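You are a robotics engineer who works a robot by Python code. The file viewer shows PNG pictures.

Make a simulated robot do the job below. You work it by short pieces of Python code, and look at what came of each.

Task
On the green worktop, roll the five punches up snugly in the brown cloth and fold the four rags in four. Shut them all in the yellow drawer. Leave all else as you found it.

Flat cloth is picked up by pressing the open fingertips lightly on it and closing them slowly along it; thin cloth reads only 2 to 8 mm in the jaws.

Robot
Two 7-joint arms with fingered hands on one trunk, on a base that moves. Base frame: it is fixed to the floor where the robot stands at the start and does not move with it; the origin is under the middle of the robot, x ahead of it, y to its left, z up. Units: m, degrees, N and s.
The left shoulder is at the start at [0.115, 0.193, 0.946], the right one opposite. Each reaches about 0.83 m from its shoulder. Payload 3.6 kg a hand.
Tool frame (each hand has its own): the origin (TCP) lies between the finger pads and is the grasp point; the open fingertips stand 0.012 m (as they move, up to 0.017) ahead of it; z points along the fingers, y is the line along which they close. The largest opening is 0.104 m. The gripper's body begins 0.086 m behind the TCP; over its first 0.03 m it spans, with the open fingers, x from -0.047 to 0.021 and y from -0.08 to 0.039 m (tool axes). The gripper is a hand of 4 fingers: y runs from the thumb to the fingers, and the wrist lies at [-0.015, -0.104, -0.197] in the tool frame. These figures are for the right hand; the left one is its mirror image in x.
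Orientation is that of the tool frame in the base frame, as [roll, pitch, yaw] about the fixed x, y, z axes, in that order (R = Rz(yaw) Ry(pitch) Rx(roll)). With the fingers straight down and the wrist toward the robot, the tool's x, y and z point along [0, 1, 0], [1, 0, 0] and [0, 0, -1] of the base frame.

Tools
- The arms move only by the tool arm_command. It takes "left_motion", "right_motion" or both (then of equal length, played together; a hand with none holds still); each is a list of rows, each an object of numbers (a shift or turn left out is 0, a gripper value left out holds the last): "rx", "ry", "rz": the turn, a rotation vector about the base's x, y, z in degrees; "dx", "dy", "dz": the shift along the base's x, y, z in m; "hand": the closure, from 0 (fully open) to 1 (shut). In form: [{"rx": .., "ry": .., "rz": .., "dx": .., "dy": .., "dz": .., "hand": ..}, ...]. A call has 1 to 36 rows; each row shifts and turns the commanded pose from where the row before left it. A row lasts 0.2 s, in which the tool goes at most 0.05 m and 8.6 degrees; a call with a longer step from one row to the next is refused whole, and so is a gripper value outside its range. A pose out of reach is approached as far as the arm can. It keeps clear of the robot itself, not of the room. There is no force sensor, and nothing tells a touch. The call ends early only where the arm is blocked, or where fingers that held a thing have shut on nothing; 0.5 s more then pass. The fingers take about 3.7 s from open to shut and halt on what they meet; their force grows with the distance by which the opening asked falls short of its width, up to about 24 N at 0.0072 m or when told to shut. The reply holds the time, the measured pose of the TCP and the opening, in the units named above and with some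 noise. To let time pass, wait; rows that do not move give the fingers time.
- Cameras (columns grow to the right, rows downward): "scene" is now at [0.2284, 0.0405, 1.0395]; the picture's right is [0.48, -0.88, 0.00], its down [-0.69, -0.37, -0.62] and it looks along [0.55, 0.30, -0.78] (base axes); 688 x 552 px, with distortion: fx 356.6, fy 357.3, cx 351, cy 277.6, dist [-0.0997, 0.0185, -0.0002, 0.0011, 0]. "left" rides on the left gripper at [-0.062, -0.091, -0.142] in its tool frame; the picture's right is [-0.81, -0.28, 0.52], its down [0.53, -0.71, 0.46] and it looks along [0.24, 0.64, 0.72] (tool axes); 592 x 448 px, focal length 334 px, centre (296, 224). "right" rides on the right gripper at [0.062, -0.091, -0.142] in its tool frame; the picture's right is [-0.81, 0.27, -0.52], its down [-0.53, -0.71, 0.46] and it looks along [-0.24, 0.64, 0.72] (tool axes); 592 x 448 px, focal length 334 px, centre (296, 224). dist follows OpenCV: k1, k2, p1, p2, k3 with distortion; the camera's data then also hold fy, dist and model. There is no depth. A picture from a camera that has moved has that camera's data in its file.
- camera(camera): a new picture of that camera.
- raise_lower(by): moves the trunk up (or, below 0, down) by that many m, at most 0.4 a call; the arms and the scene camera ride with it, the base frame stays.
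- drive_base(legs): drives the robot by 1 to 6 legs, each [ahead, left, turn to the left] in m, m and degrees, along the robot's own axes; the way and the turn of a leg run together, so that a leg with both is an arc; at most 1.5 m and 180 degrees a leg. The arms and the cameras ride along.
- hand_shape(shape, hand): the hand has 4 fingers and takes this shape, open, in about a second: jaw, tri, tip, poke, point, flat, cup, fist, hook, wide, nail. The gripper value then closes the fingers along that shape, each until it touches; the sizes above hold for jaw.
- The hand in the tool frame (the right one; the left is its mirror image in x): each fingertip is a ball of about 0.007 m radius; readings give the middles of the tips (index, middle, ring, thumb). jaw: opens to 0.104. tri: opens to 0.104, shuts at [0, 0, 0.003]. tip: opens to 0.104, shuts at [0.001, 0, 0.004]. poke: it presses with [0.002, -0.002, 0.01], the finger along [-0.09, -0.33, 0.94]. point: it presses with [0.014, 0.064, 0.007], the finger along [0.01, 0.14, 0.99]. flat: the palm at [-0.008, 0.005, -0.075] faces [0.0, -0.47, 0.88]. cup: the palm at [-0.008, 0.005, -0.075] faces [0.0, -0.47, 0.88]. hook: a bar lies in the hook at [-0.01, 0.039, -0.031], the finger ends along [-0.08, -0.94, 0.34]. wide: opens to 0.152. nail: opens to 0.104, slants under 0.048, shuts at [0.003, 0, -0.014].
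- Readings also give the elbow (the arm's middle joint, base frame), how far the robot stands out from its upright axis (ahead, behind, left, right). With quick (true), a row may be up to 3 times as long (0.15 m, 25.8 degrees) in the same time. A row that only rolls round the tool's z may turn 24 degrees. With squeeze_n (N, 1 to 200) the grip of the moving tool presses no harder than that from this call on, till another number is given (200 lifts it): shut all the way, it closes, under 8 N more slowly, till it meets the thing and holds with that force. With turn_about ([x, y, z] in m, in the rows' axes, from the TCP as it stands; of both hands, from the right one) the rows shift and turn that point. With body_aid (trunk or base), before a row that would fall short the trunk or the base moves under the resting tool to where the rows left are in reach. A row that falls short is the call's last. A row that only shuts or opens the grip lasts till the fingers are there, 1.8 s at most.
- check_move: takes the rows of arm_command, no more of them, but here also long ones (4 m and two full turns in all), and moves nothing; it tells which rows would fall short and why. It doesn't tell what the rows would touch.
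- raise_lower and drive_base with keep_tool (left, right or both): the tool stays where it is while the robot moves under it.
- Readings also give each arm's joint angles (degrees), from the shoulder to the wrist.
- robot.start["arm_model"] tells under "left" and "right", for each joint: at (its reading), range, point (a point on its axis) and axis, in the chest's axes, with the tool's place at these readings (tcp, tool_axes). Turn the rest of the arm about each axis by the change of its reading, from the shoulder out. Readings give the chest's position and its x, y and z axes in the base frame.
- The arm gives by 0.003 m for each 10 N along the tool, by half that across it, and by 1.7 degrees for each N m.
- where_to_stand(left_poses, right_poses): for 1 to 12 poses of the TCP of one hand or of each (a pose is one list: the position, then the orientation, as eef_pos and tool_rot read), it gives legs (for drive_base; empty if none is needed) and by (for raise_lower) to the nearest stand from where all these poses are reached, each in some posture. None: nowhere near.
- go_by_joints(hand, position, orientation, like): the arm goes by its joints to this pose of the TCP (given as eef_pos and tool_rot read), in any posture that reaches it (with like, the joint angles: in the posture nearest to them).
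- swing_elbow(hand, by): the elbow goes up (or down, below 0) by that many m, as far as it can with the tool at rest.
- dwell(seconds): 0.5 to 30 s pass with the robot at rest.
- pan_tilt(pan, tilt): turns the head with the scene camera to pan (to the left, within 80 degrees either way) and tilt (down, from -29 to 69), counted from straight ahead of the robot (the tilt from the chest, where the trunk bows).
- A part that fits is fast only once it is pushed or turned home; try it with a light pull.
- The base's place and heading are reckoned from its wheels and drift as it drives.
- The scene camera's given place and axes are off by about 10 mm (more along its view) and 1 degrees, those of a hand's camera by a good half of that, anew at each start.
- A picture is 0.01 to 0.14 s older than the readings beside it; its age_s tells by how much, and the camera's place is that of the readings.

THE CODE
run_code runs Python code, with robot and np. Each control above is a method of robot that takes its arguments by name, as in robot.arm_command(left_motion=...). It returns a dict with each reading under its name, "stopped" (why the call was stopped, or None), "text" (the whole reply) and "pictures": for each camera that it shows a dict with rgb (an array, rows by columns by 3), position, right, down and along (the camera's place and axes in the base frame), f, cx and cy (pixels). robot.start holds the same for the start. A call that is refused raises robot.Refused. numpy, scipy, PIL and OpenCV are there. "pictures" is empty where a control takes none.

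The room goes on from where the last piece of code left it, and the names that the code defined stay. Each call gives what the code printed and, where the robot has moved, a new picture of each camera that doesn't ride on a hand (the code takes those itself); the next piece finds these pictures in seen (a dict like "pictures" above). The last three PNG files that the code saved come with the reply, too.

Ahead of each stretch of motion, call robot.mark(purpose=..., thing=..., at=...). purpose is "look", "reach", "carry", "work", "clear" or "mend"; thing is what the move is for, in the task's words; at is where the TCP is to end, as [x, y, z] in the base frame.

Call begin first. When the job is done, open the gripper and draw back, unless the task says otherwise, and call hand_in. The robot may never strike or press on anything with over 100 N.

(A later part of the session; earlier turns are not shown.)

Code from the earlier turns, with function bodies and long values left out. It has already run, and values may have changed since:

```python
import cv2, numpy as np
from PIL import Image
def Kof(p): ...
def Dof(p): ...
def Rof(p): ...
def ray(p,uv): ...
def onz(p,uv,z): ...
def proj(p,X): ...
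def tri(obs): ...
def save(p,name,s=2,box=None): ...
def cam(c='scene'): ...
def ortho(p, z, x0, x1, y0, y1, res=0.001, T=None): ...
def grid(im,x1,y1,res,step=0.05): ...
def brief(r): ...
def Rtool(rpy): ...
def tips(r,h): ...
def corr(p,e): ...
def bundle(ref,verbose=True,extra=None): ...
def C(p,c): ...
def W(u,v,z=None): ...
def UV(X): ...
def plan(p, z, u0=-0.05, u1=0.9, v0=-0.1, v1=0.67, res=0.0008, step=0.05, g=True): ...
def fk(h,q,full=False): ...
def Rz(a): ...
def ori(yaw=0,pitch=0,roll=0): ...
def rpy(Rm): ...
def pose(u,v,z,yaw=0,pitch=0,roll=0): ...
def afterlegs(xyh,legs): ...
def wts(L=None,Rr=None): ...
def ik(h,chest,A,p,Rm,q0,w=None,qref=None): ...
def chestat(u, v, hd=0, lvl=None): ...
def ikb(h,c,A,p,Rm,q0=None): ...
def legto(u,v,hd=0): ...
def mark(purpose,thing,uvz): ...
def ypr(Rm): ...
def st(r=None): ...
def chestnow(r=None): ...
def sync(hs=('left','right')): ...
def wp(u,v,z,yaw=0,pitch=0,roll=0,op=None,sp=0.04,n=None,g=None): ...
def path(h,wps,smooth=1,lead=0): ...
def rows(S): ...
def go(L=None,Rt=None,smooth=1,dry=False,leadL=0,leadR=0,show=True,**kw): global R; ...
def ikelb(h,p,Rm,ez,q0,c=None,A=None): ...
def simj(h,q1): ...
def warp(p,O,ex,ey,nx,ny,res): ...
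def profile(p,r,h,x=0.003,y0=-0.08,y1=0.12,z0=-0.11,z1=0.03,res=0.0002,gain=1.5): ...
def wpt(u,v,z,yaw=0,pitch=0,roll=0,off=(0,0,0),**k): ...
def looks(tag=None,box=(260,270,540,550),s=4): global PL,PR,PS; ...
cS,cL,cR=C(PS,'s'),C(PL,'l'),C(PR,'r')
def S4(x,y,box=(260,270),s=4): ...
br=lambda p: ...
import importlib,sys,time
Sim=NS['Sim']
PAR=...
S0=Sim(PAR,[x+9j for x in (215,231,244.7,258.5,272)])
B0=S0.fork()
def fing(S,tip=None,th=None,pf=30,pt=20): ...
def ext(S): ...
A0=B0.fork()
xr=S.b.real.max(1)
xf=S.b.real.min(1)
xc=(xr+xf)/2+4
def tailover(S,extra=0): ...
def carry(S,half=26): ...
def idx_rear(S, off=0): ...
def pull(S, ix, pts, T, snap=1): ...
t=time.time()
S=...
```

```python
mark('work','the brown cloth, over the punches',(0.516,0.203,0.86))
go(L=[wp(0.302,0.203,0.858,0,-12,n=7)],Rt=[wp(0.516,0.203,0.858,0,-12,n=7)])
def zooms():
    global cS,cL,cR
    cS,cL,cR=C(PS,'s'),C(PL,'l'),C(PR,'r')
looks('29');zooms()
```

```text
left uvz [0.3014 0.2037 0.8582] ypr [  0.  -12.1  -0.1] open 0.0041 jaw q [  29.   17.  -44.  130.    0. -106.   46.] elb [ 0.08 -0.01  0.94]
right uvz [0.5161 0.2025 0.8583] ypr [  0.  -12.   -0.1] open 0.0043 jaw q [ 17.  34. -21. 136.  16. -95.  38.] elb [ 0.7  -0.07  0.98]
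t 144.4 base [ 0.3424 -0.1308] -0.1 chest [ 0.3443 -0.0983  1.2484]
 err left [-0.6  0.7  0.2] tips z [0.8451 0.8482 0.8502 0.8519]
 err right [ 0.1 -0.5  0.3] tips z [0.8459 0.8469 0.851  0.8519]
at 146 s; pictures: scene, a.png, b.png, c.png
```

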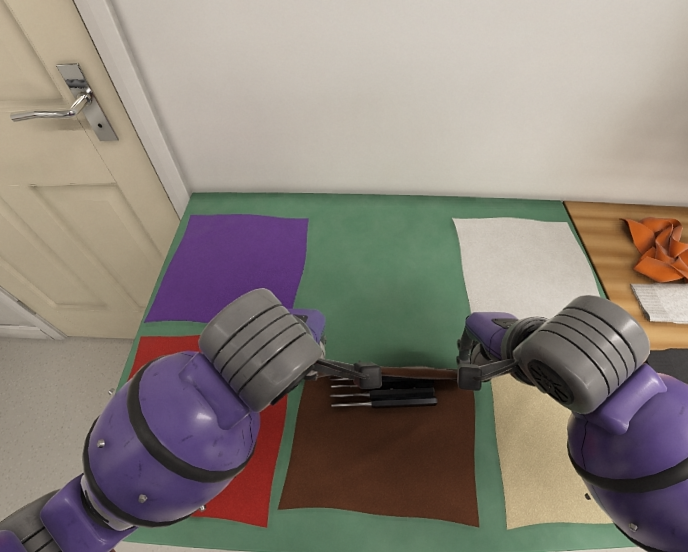

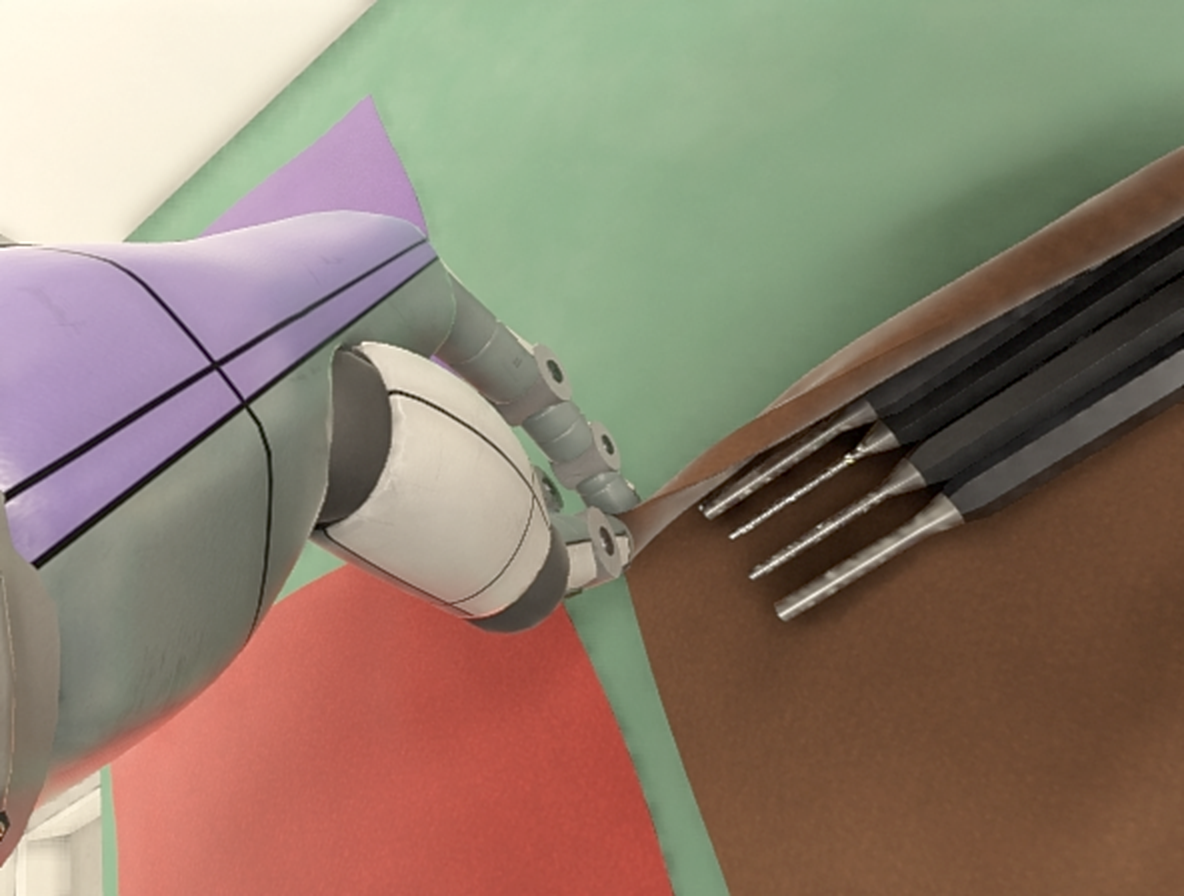

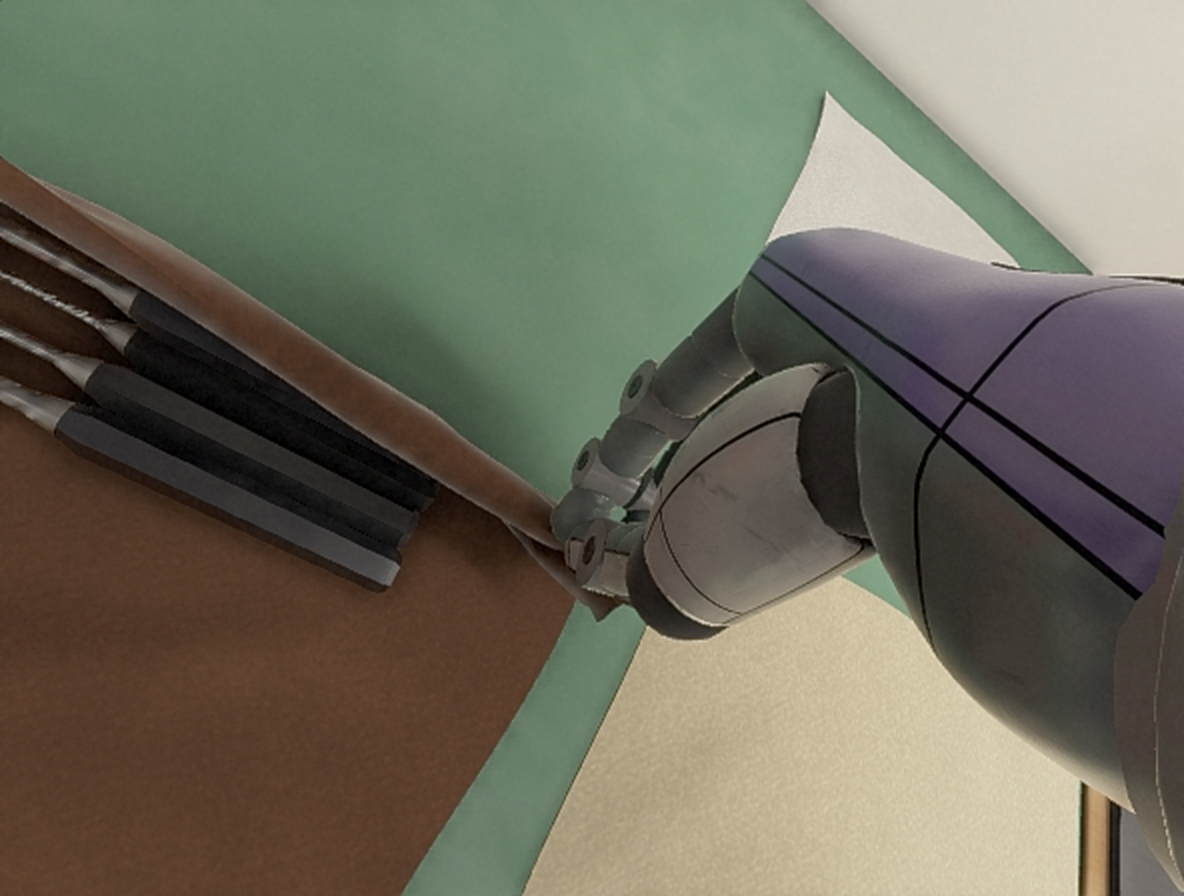

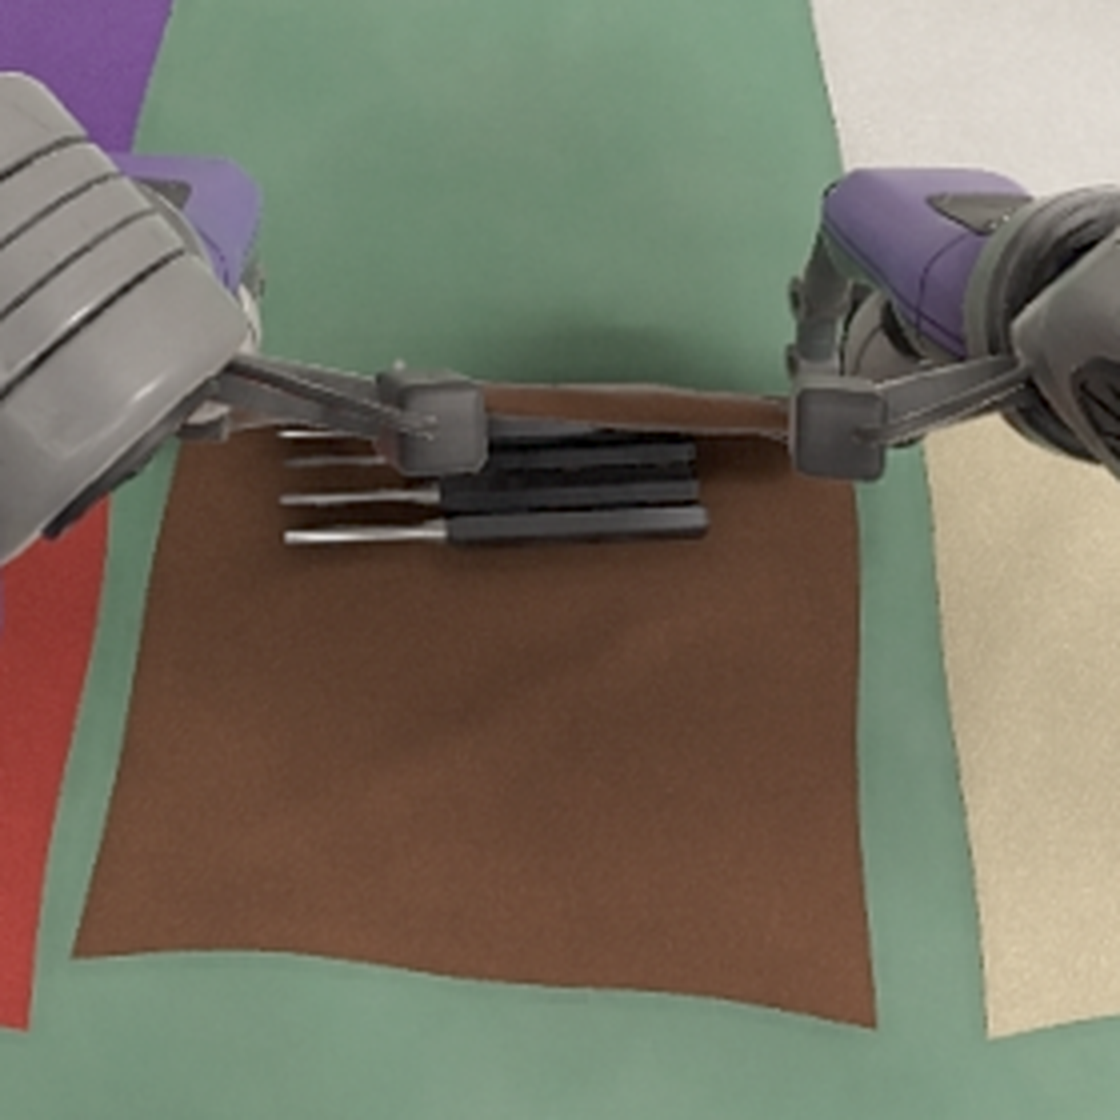

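```python
mark('work','the brown cloth, over the punches',(0.516,0.165,0.819))
wl=[wp(0.302,0.186,0.85,0,-12,n=4),wp(0.302,0.173,0.834,0,-12,n=4),wp(0.302,0.170,0.82,0,-12,n=3)]
wr=[wp(0.516,0.186,0.85,0,-12,n=4),wp(0.516,0.173,0.834,0,-12,n=4),wp(0.516,0.170,0.82,0,-12,n=3)]
go(L=wl,Rt=wr,show=False)
go(L=[wp(0.302,0.158,0.82,0,-12,op=0.03,n=6)],Rt=[wp(0.516,0.158,0.82,0,-12,op=0.03,n=6)])
looks('30');zooms()
```

```text
left uvz [0.301  0.1584 0.8208] ypr [ -0.1 -12.1  -0.1] open 0.0287 jaw q [  21.   21.  -48.  131.   -6. -100.   50.] elb [ 0.06 -0.06  0.94]
right uvz [0.5162 0.1577 0.8197] ypr [  0.  -12.   -0.1] open 0.0293 jaw q [  5.  36. -22. 138.   9. -86.  40.] elb [ 0.71 -0.13  0.98]
t 150.1 base [ 0.3424 -0.1308] -0.1 chest [ 0.3443 -0.0983  1.2485]
 err left [-1.   0.4  0.8] tips z [0.8052 0.8055 0.8092 0.816 ]
 err right [ 0.2 -0.3 -0.3] tips z [0.8048 0.8043 0.8075 0.815 ]
at 150 s; pictures: scene, a.png, b.png, c.png
```

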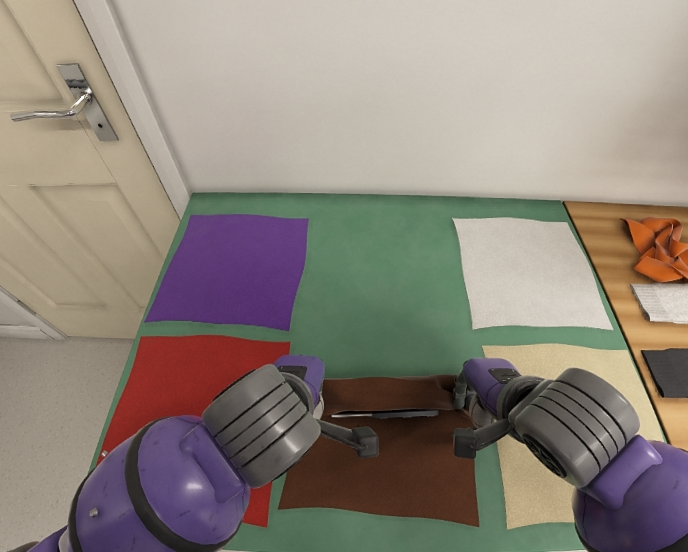

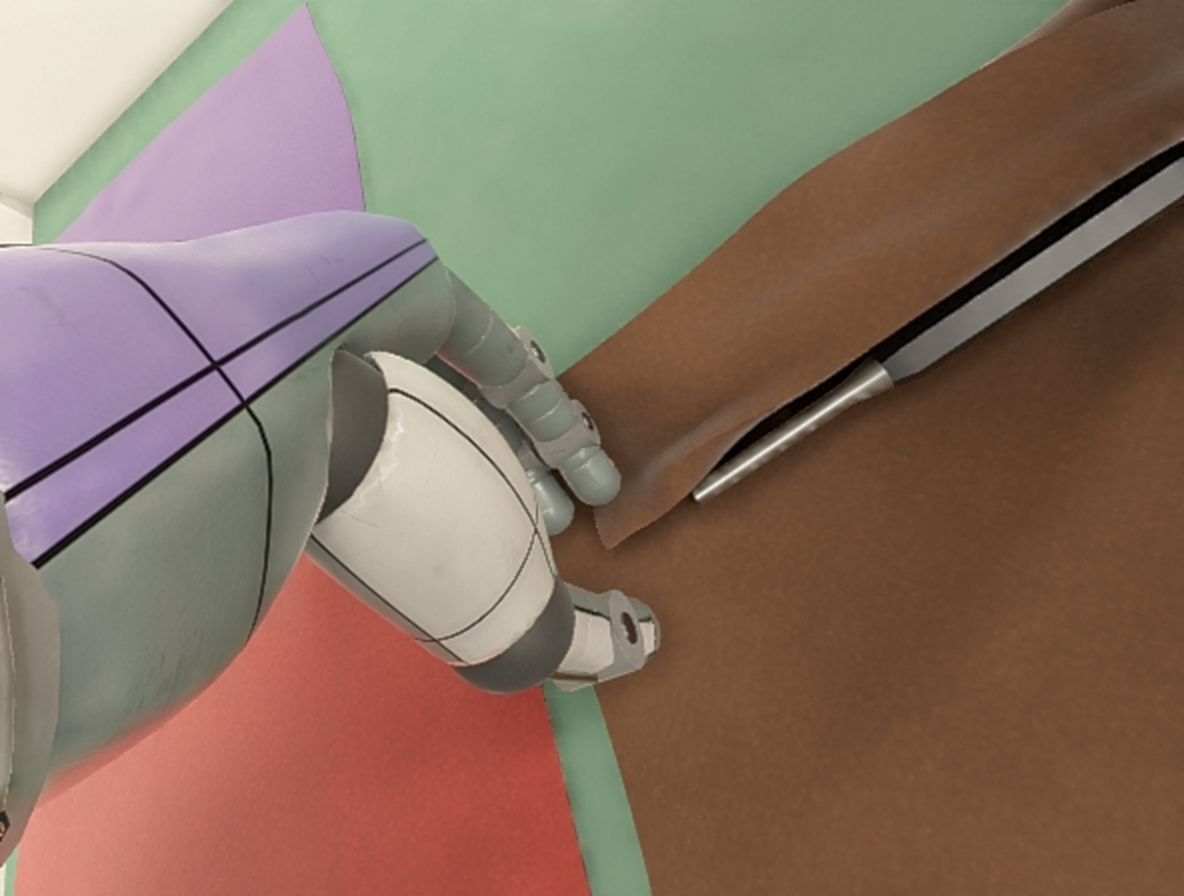

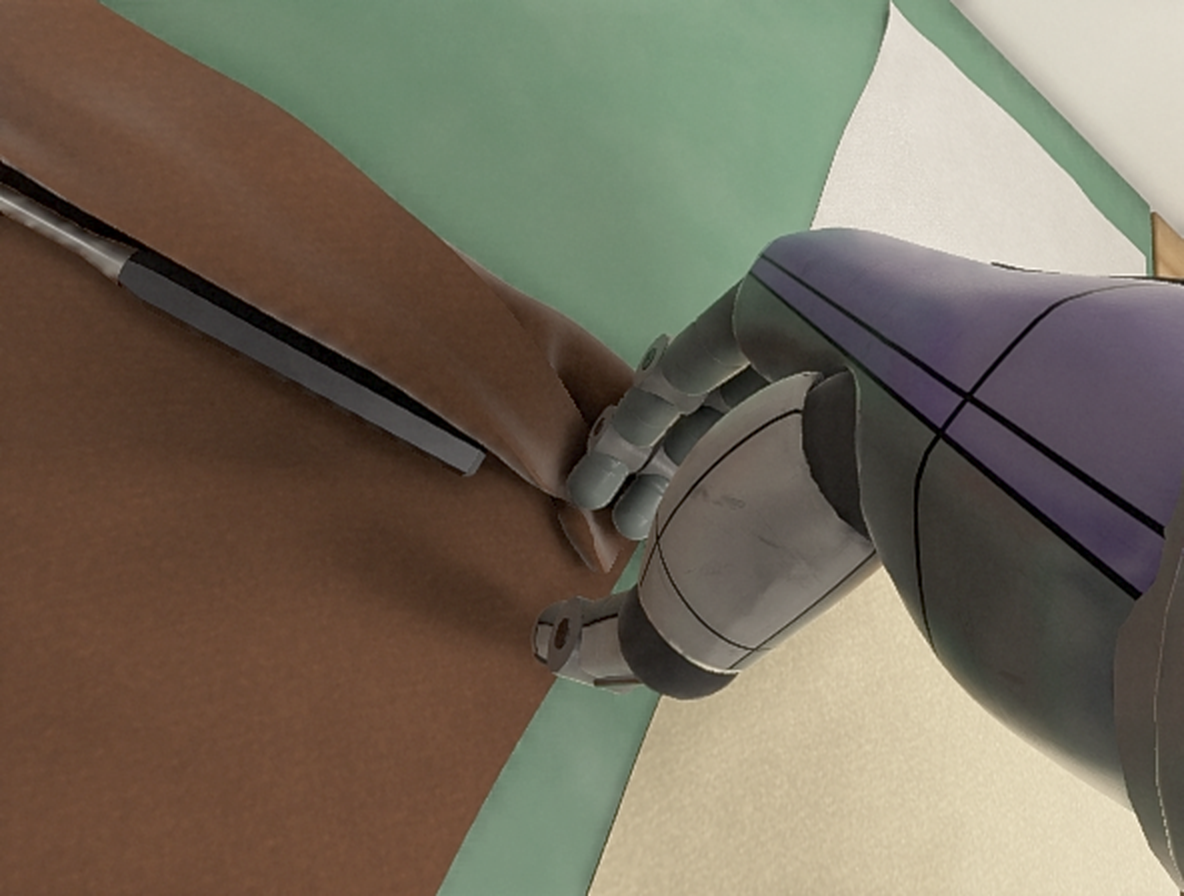

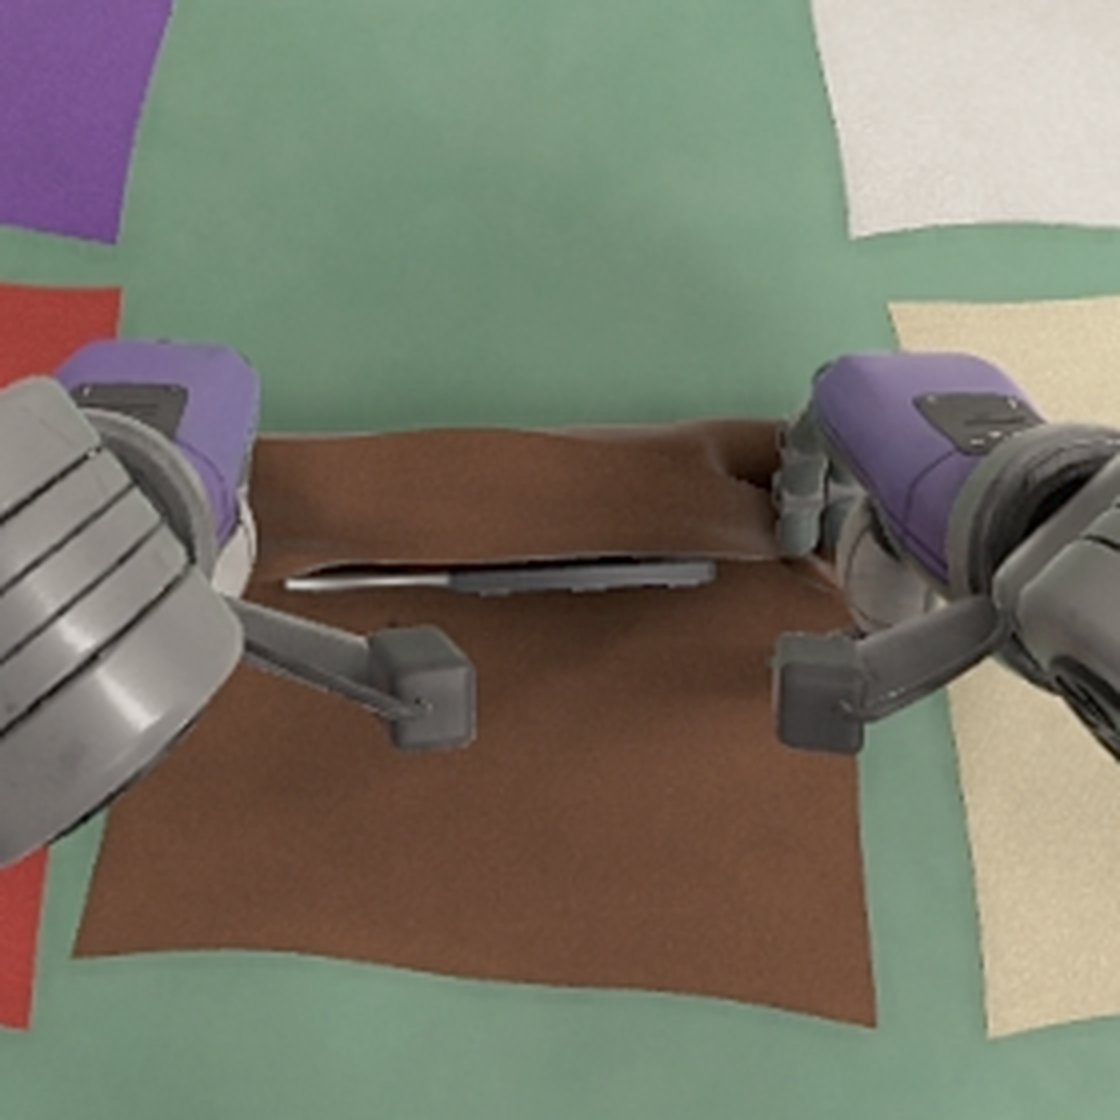

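```python
def enh(p,box,s,lo=15,hi=150):
    a=p['rgb'][box[1]:box[3],box[0]:box[2]].astype(float);a=np.clip((a-lo)/(hi-lo),0,1)**0.8*255
    return np.array(Image.fromarray(a.astype(np.uint8)).resize((int(a.shape[1]*s),int(a.shape[0]*s)),Image.BICUBIC))
Image.fromarray(enh(PL,(262,0,592,300),3.2,10,130)).save('a.png')
Image.fromarray(enh(PR,(0,0,340,300),3.2,10,120)).save('b.png')
X,e=tri([(cL,np.array((886,373))/2),(cR,np.array((125,268))/2)]);print('b1 neck',UV(X),e)
X,e=tri([(cS,S4(714,572)),(cR,np.array((476,461))/2)]);print('b1 butt',UV(X),e)
for z in (0.808,0.815,0.825): print(z,UV(onz(cS,[S4(470,430),S4(620,425),S4(300,436),S4(470,558),S4(620,553)],z))[:,:2].round(3).tolist())
for z in (0.808,0.815,0.825): print(z,UV(onz(cR,np.array([(280,105),(470,260),(260,325),(100,225)])/2,z))[:,:2].round(3).tolist())
for z in (0.808,0.815,0.825): print(z,UV(onz(cL,np.array([(830,155),(1050,15),(900,328),(1100,195),(610,548)])/2,z))[:,:2].round(3).tolist())
```

```text
b1 neck [0.3849 0.1621 0.8122] [array([-0.4, -0.6]), array([-0.5,  0.6])]
b1 butt [0.4756 0.1618 0.823 ] [array([ 0.2, -0.2]), array([-0.9,  0.1])]
0.808 [[0.394, 0.217], [0.45, 0.219], [0.331, 0.213], [0.393, 0.17], [0.446, 0.172]]
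0.815 [[0.393, 0.214], [0.449, 0.217], [0.331, 0.211], [0.392, 0.168], [0.445, 0.17]]
0.825 [[0.393, 0.211], [0.447, 0.213], [0.332, 0.208], [0.391, 0.165], [0.443, 0.167]]
0.808 [[0.38, 0.231], [0.447, 0.224], [0.414, 0.17], [0.373, 0.17]]
0.815 [[0.383, 0.225], [0.447, 0.219], [0.415, 0.167], [0.376, 0.167]]
0.825 [[0.388, 0.217], [0.448, 0.211], [0.418, 0.162], [0.381, 0.163]]
0.808 [[0.411, 0.23], [0.473, 0.225], [0.395, 0.172], [0.447, 0.174], [0.3, 0.162]]
0.815 [[0.408, 0.224], [0.468, 0.22], [0.393, 0.169], [0.443, 0.17], [0.302, 0.159]]
0.825 [[0.405, 0.217], [0.461, 0.212], [0.391, 0.164], [0.438, 0.166], [0.306, 0.155]]
at 150 s; pictures: a.png, b.png
```

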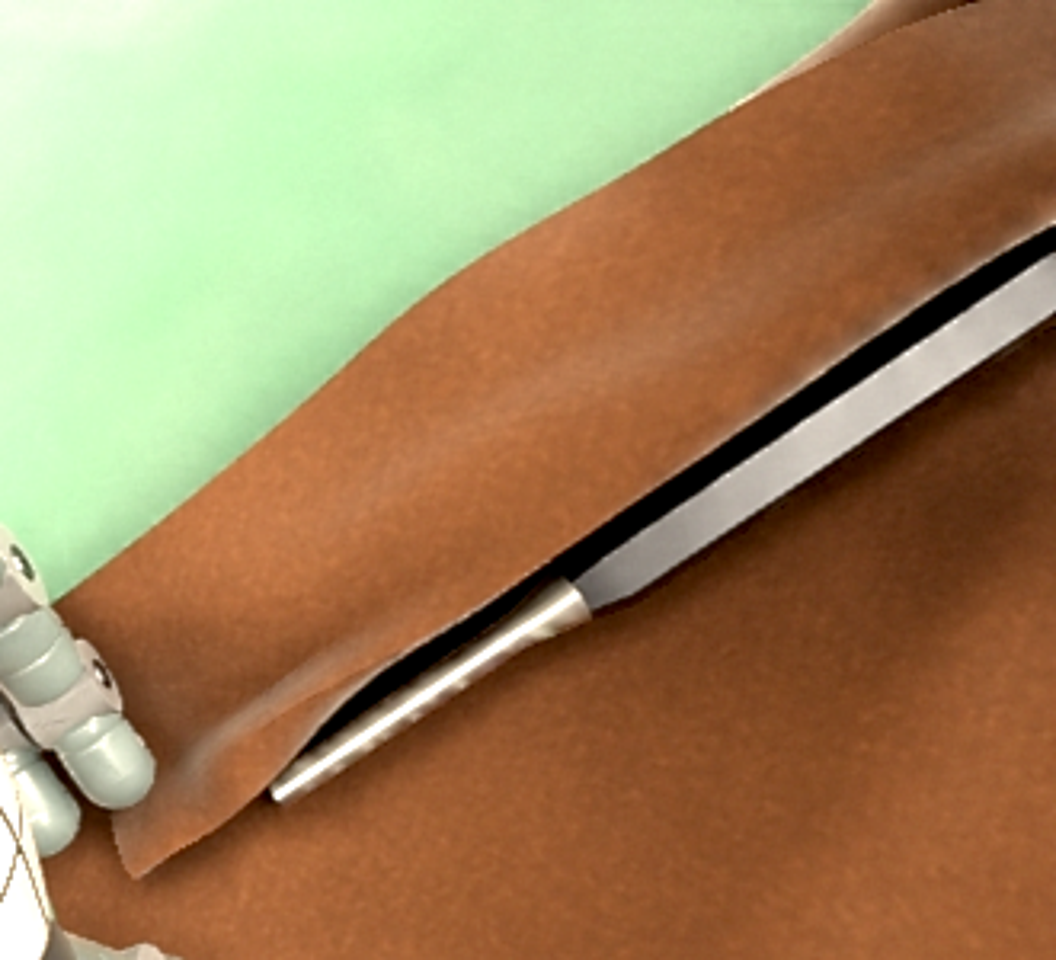

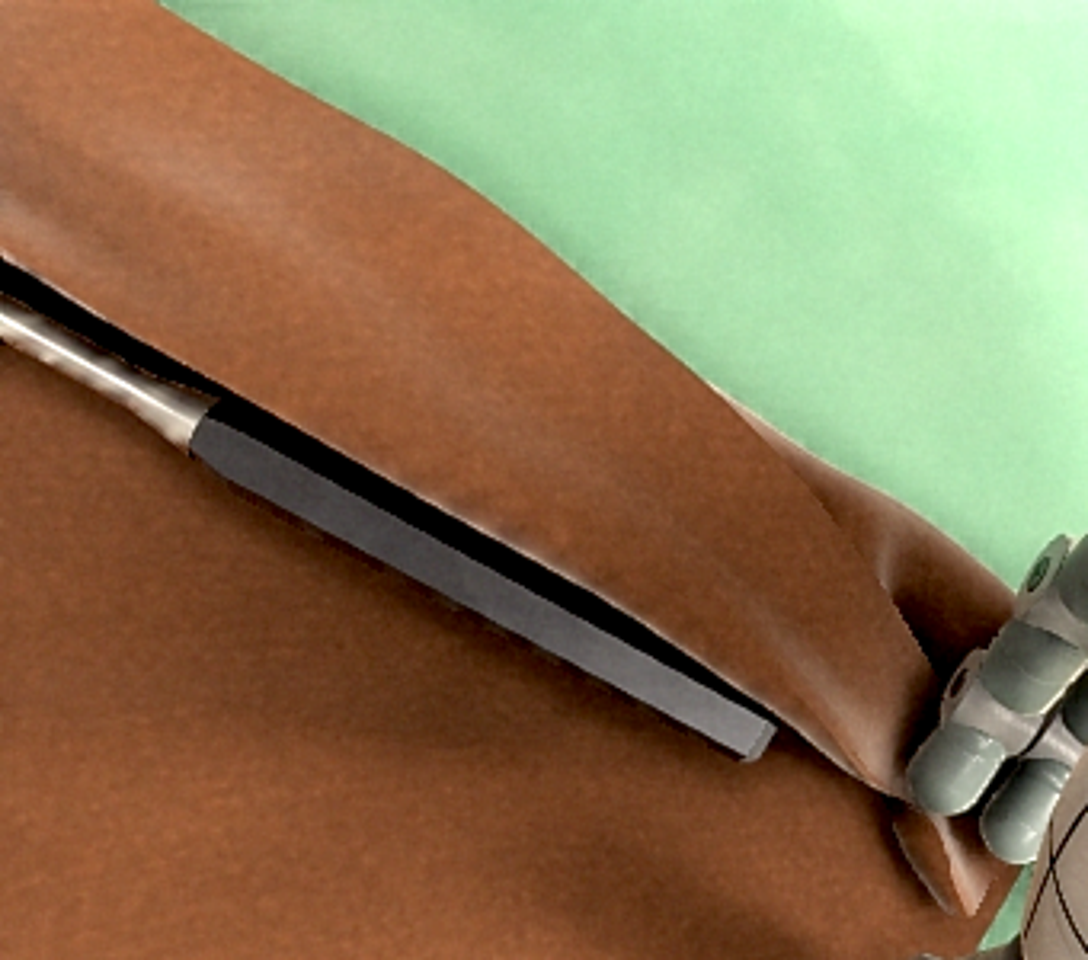

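```python
mark('mend','the doubled-back edge of the brown cloth',(0.505,0.175,0.835))
go(L=[wp(0.302,0.160,0.836,0,-12,n=2),wp(0.302,0.183,0.84,0,-12,n=3)],Rt=[wp(0.516,0.160,0.836,0,-12,n=2),wp(0.510,0.178,0.84,0,-12,n=3)])
PS,PL,PR=cam(),cam('left'),cam('right');zooms()
def br(p,g=0.65):
    q=dict(p);q['rgb']=(255*(p['rgb']/255.)**g).astype(np.uint8);return q
Image.fromarray(np.hstack([plan(br(cL),0.81,0.25,0.42,0.11,0.26,res=0.00028,step=0.01),plan(br(cR),0.81,0.40,0.57,0.11,0.26,res=0.00028,step=0.01)])).save('a.png')
```

```text
left uvz [0.3012 0.1832 0.84  ] ypr [ -0.1 -12.1  -0.1] open 0.029 jaw q [  25.   18.  -46.  130.   -3. -103.   48.] elb [ 0.07 -0.04  0.94]
right uvz [0.51   0.1779 0.8397] ypr [  0.  -12.   -0.1] open 0.0296 jaw q [ 11.  35. -23. 138.  12. -92.  40.] elb [ 0.7  -0.1   0.98]
t 151.5 base [ 0.3424 -0.1308] -0.1 chest [ 0.3443 -0.0981  1.2482]
 err left [-0.8  0.2  0. ] tips z [0.8244 0.8247 0.8284 0.8352]
 err right [ 0.  -0.1 -0.3] tips z [0.8248 0.8243 0.8275 0.835 ]
at 151 s; pictures: scene, a.png
```

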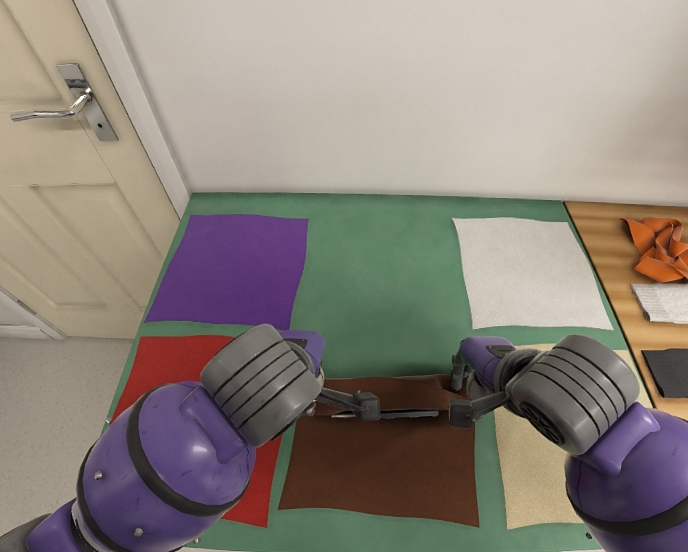

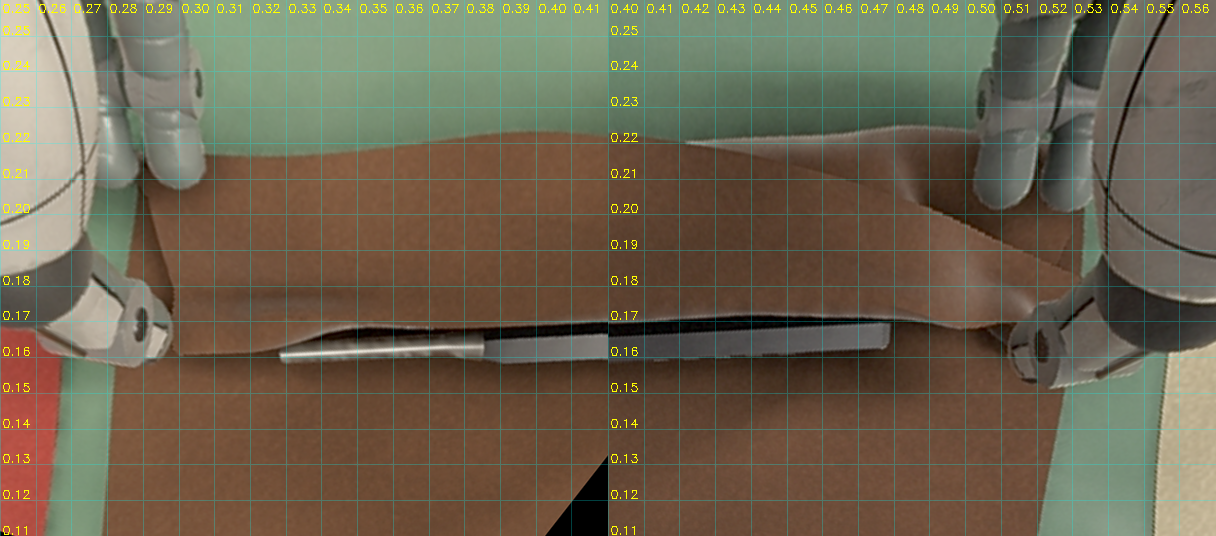

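```python
mark('reach','the brown cloth, from a step further back',(0.51,0.178,0.84))
R=robot.drive_base(legs=[legto(0.40,-0.345)],keep_tool='both');st();sync()
R=robot.pan_tilt(pan=0,tilt=50)
PS,PL,PR=cam(),cam('left'),cam('right');zooms()
Image.fromarray(np.hstack([plan(br(cL),0.81,0.25,0.42,0.11,0.26,res=0.00028,step=0.01),plan(br(cR),0.81,0.40,0.57,0.11,0.26,res=0.00028,step=0.01)])).save('a.png')
Image.fromarray(plan(cS,0.802,res=0.001)).save('b.png')
```

```text
left uvz [0.2999 0.1763 0.8406] ypr [  0.2 -12.1  -0.1] open 0.029 jaw q [ 50.  15. -32.  91.  15. -87.  31.] elb [ 0.14 -0.13  0.99]
right uvz [0.509  0.1719 0.8402] ypr [  0.2 -12.   -0.1] open 0.0296 jaw q [ 48.  15. -30.  93.  14. -88.  29.] elb [ 0.66 -0.13  0.98]
t 156.4 base [ 0.4007 -0.3533] -0.0 chest [ 0.4016 -0.3194  1.2489]
at 158 s; pictures: scene, a.png, b.png
```

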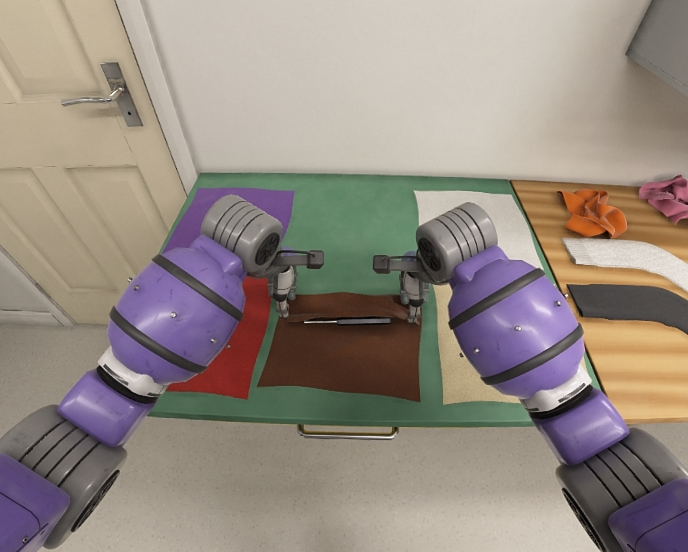

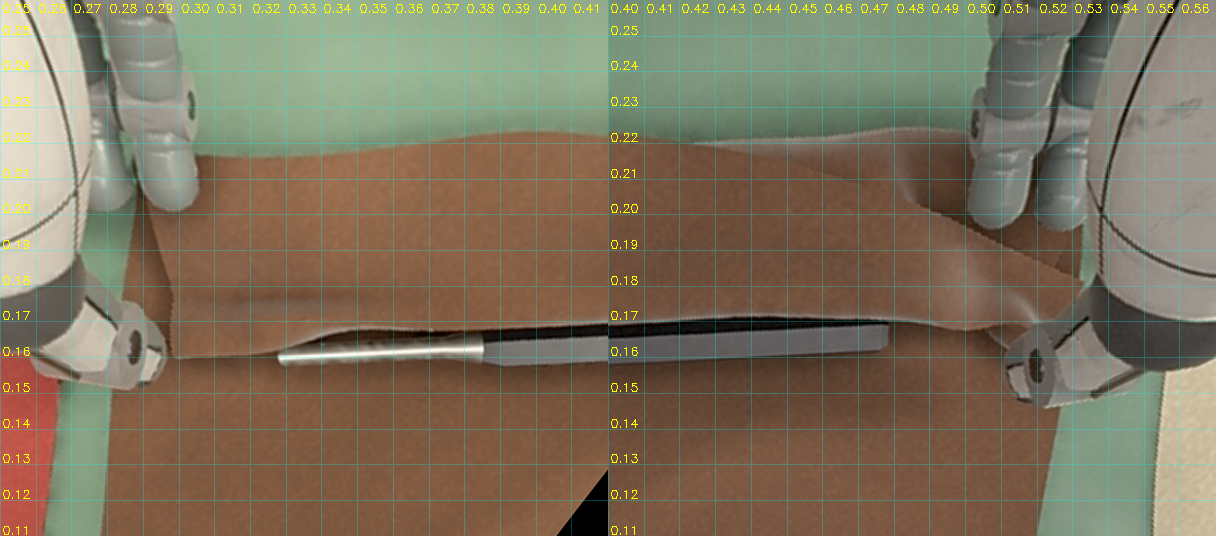

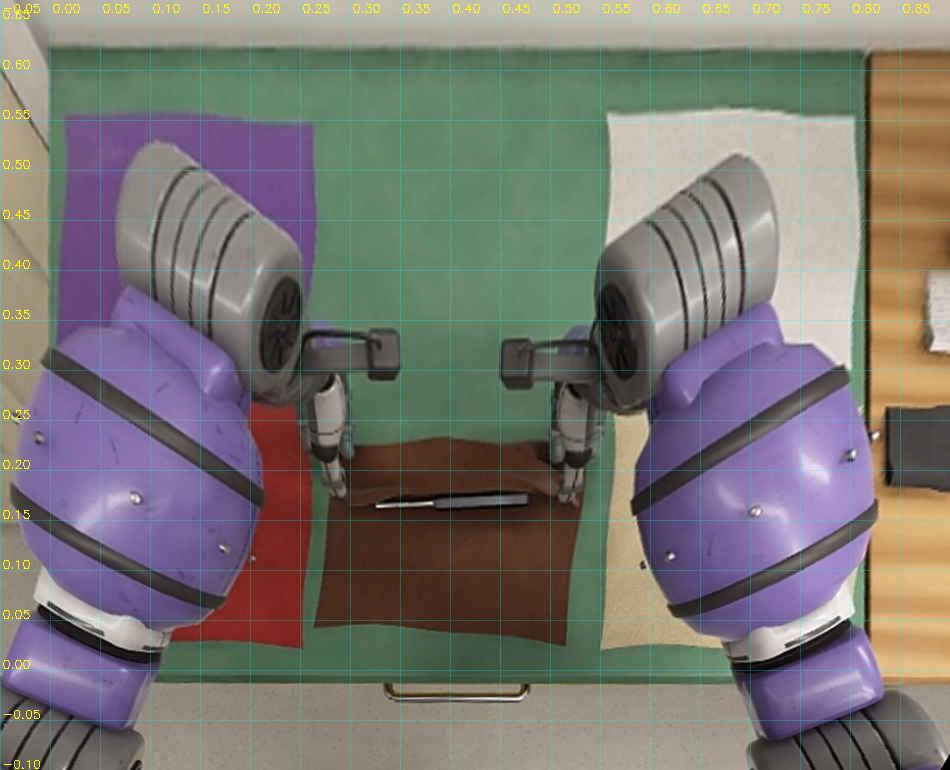

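```python
mark('mend','the doubled-back edge of the brown cloth',(0.515,0.113,0.818))
go(L=[wp(0.302,0.184,0.826,0,-12,n=2),wp(0.302,0.184,0.8195,0,-12,n=2)],Rt=[wp(0.513,0.161,0.826,0,-12,n=2),wp(0.513,0.161,0.8195,0,-12,n=2)])
go(L=[wp(0.300,0.14,0.8190,0,-12,n=7),wp(0.297,0.092,0.8180,0,-12,n=8)],Rt=[wp(0.514,0.145,0.819,0,-12,n=7),wp(0.515,0.113,0.818,0,-12,n=8)])
def looks2(box=(245,270,445,420),lb=(200,0,592,448),rb=(0,0,400,448)):
    global PS,PL,PR
    PS,PL,PR=cam(),cam('left'),cam('right');zooms()
    a=br(PL)['rgb'][lb[1]:lb[3],lb[0]:lb[2]];b=br(PR)['rgb'][rb[1]:rb[3],rb[0]:rb[2]]
    save(np.hstack([a,b]),'a.png',1.6);save(br(PS),'b.png',5,box)
looks2()
```

```text
left uvz [0.302  0.1846 0.8197] ypr [  0.1 -12.1  -0.1] open 0.029 jaw q [ 50.  14. -33.  86.  14. -83.  31.] elb [ 0.15 -0.13  0.99]
right uvz [0.5127 0.1618 0.8193] ypr [  0.2 -12.   -0.1] open 0.0296 jaw q [ 45.  16. -30.  93.  14. -85.  30.] elb [ 0.66 -0.15  0.98]
t 158.7 base [ 0.4006 -0.353 ] -0.0 chest [ 0.4011 -0.3185  1.2489]
 err left [-0.   0.6  0.2] tips z [0.8041 0.8044 0.8082 0.8149]
 err right [-0.3  0.8 -0.2] tips z [0.8044 0.8039 0.8071 0.8146]
left uvz [0.2966 0.0932 0.8182] ypr [  0.2 -11.9  -0.1] open 0.0296 jaw q [ 36.  20. -33. 108.  11. -90.  36.] elb [ 0.12 -0.19  0.96]
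right uvz [0.5145 0.1145 0.8186] ypr [  0.2 -11.8  -0.2] open 0.0299 jaw q [ 38.  18. -30. 104.  12. -88.  32.] elb [ 0.68 -0.19  0.96]
t 162.2 base [ 0.4006 -0.353 ] -0.0 chest [ 0.4011 -0.3187  1.2489]
 err left [-0.4  1.2  0.2] tips z [0.8027 0.803  0.8068 0.8133]
 err right [-0.5  1.5  0.6] tips z [0.8038 0.8033 0.8064 0.8139]
at 163 s; pictures: scene, a.png, b.png
```

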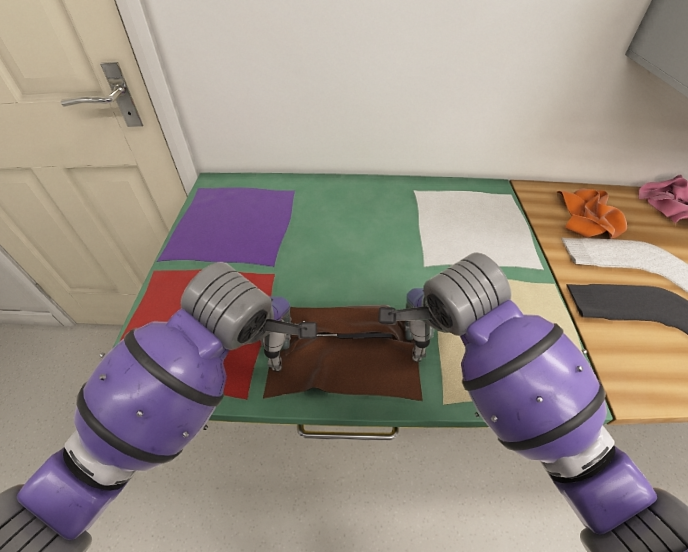

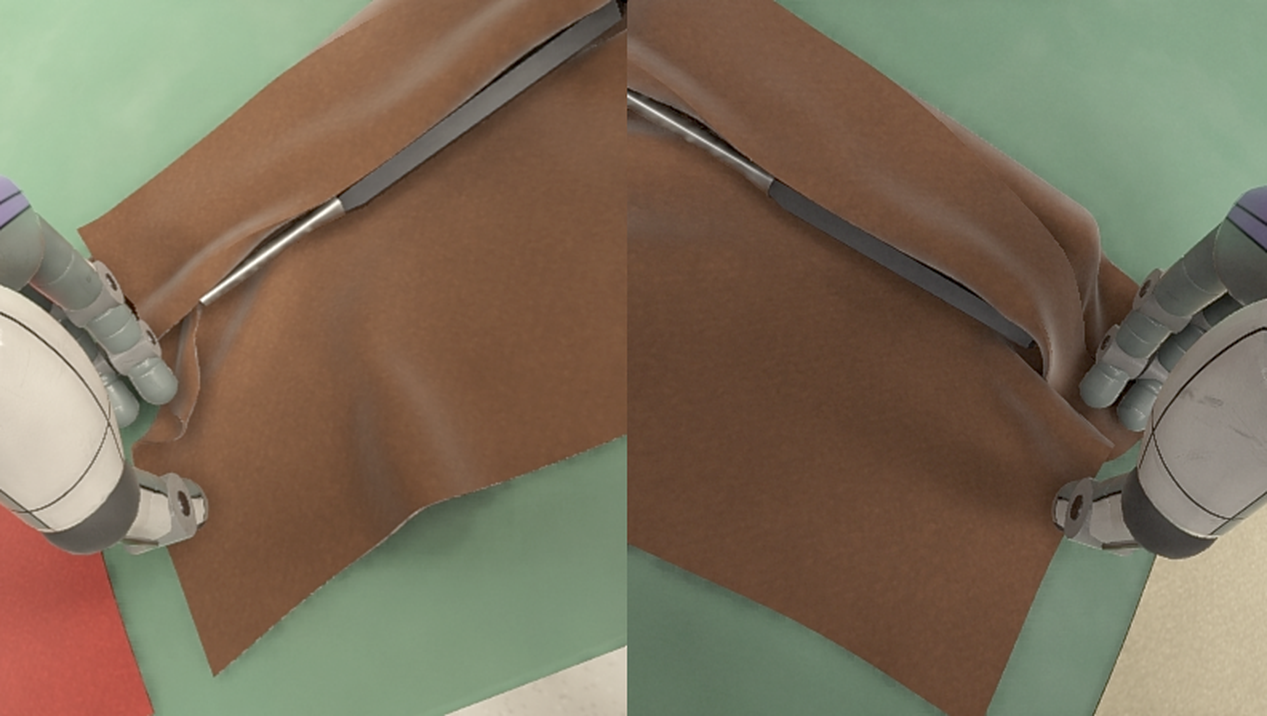

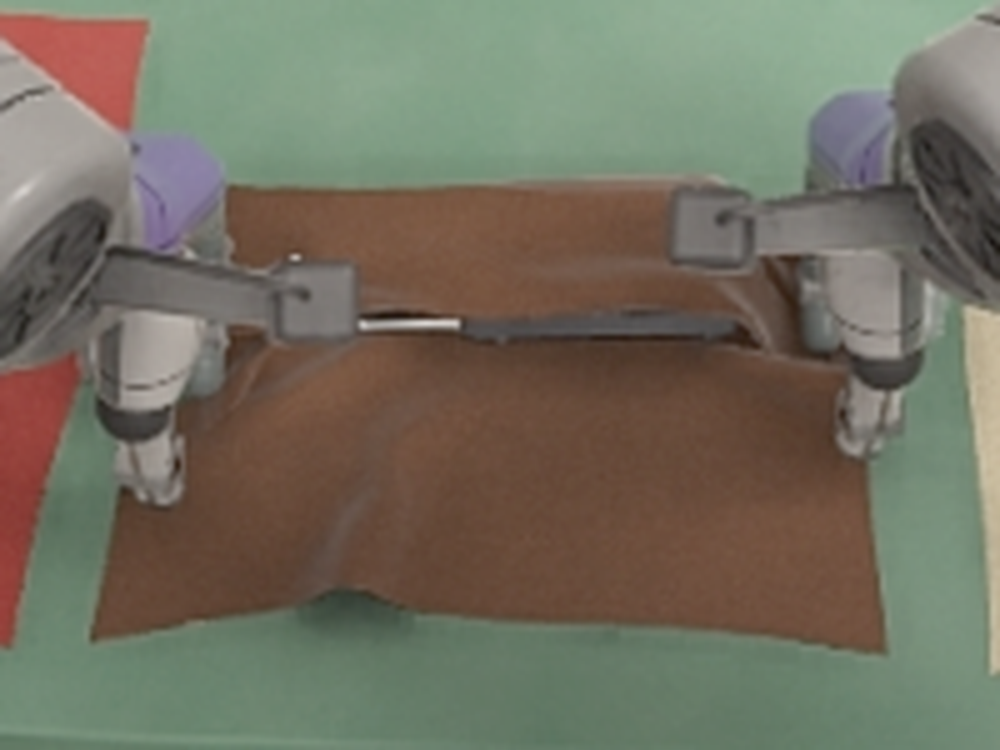

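```python
mark('mend','the doubled-back edge of the brown cloth',(0.50,0.18,0.87))
go(L=[wp(0.297,0.095,0.845,0,-12,n=3),wp(0.30,0.17,0.875,0,-12,n=4)],Rt=[wp(0.515,0.115,0.845,0,-12,n=3),wp(0.505,0.17,0.875,0,-12,n=4)])
looks2()
Image.fromarray(np.hstack([plan(br(cL),0.815,0.25,0.42,0.06,0.23,res=0.00028,step=0.01),plan(br(cR),0.815,0.40,0.57,0.06,0.23,res=0.00028,step=0.01)])).save('c.png')
```

```text
left uvz [0.2994 0.1709 0.8741] ypr [  0.2 -12.3  -0.1] open 0.0296 jaw q [ 51.  15. -30.  96.  16. -94.  31.] elb [ 0.14 -0.12  0.99]
right uvz [0.5049 0.1713 0.8745] ypr [  0.2 -12.2  -0.1] open 0.0296 jaw q [ 50.  14. -28.  96.  15. -94.  29.] elb [ 0.66 -0.12  0.99]
t 164.6 base [ 0.4006 -0.353 ] -0.0 chest [ 0.4011 -0.3181  1.2488]
 err left [-0.6  0.9 -0.9] tips z [0.8585 0.8587 0.8626 0.8694]
 err right [-0.1  1.3 -0.5] tips z [0.8589 0.859  0.8622 0.8699]
at 165 s; pictures: scene, a.png, b.png, c.png
```

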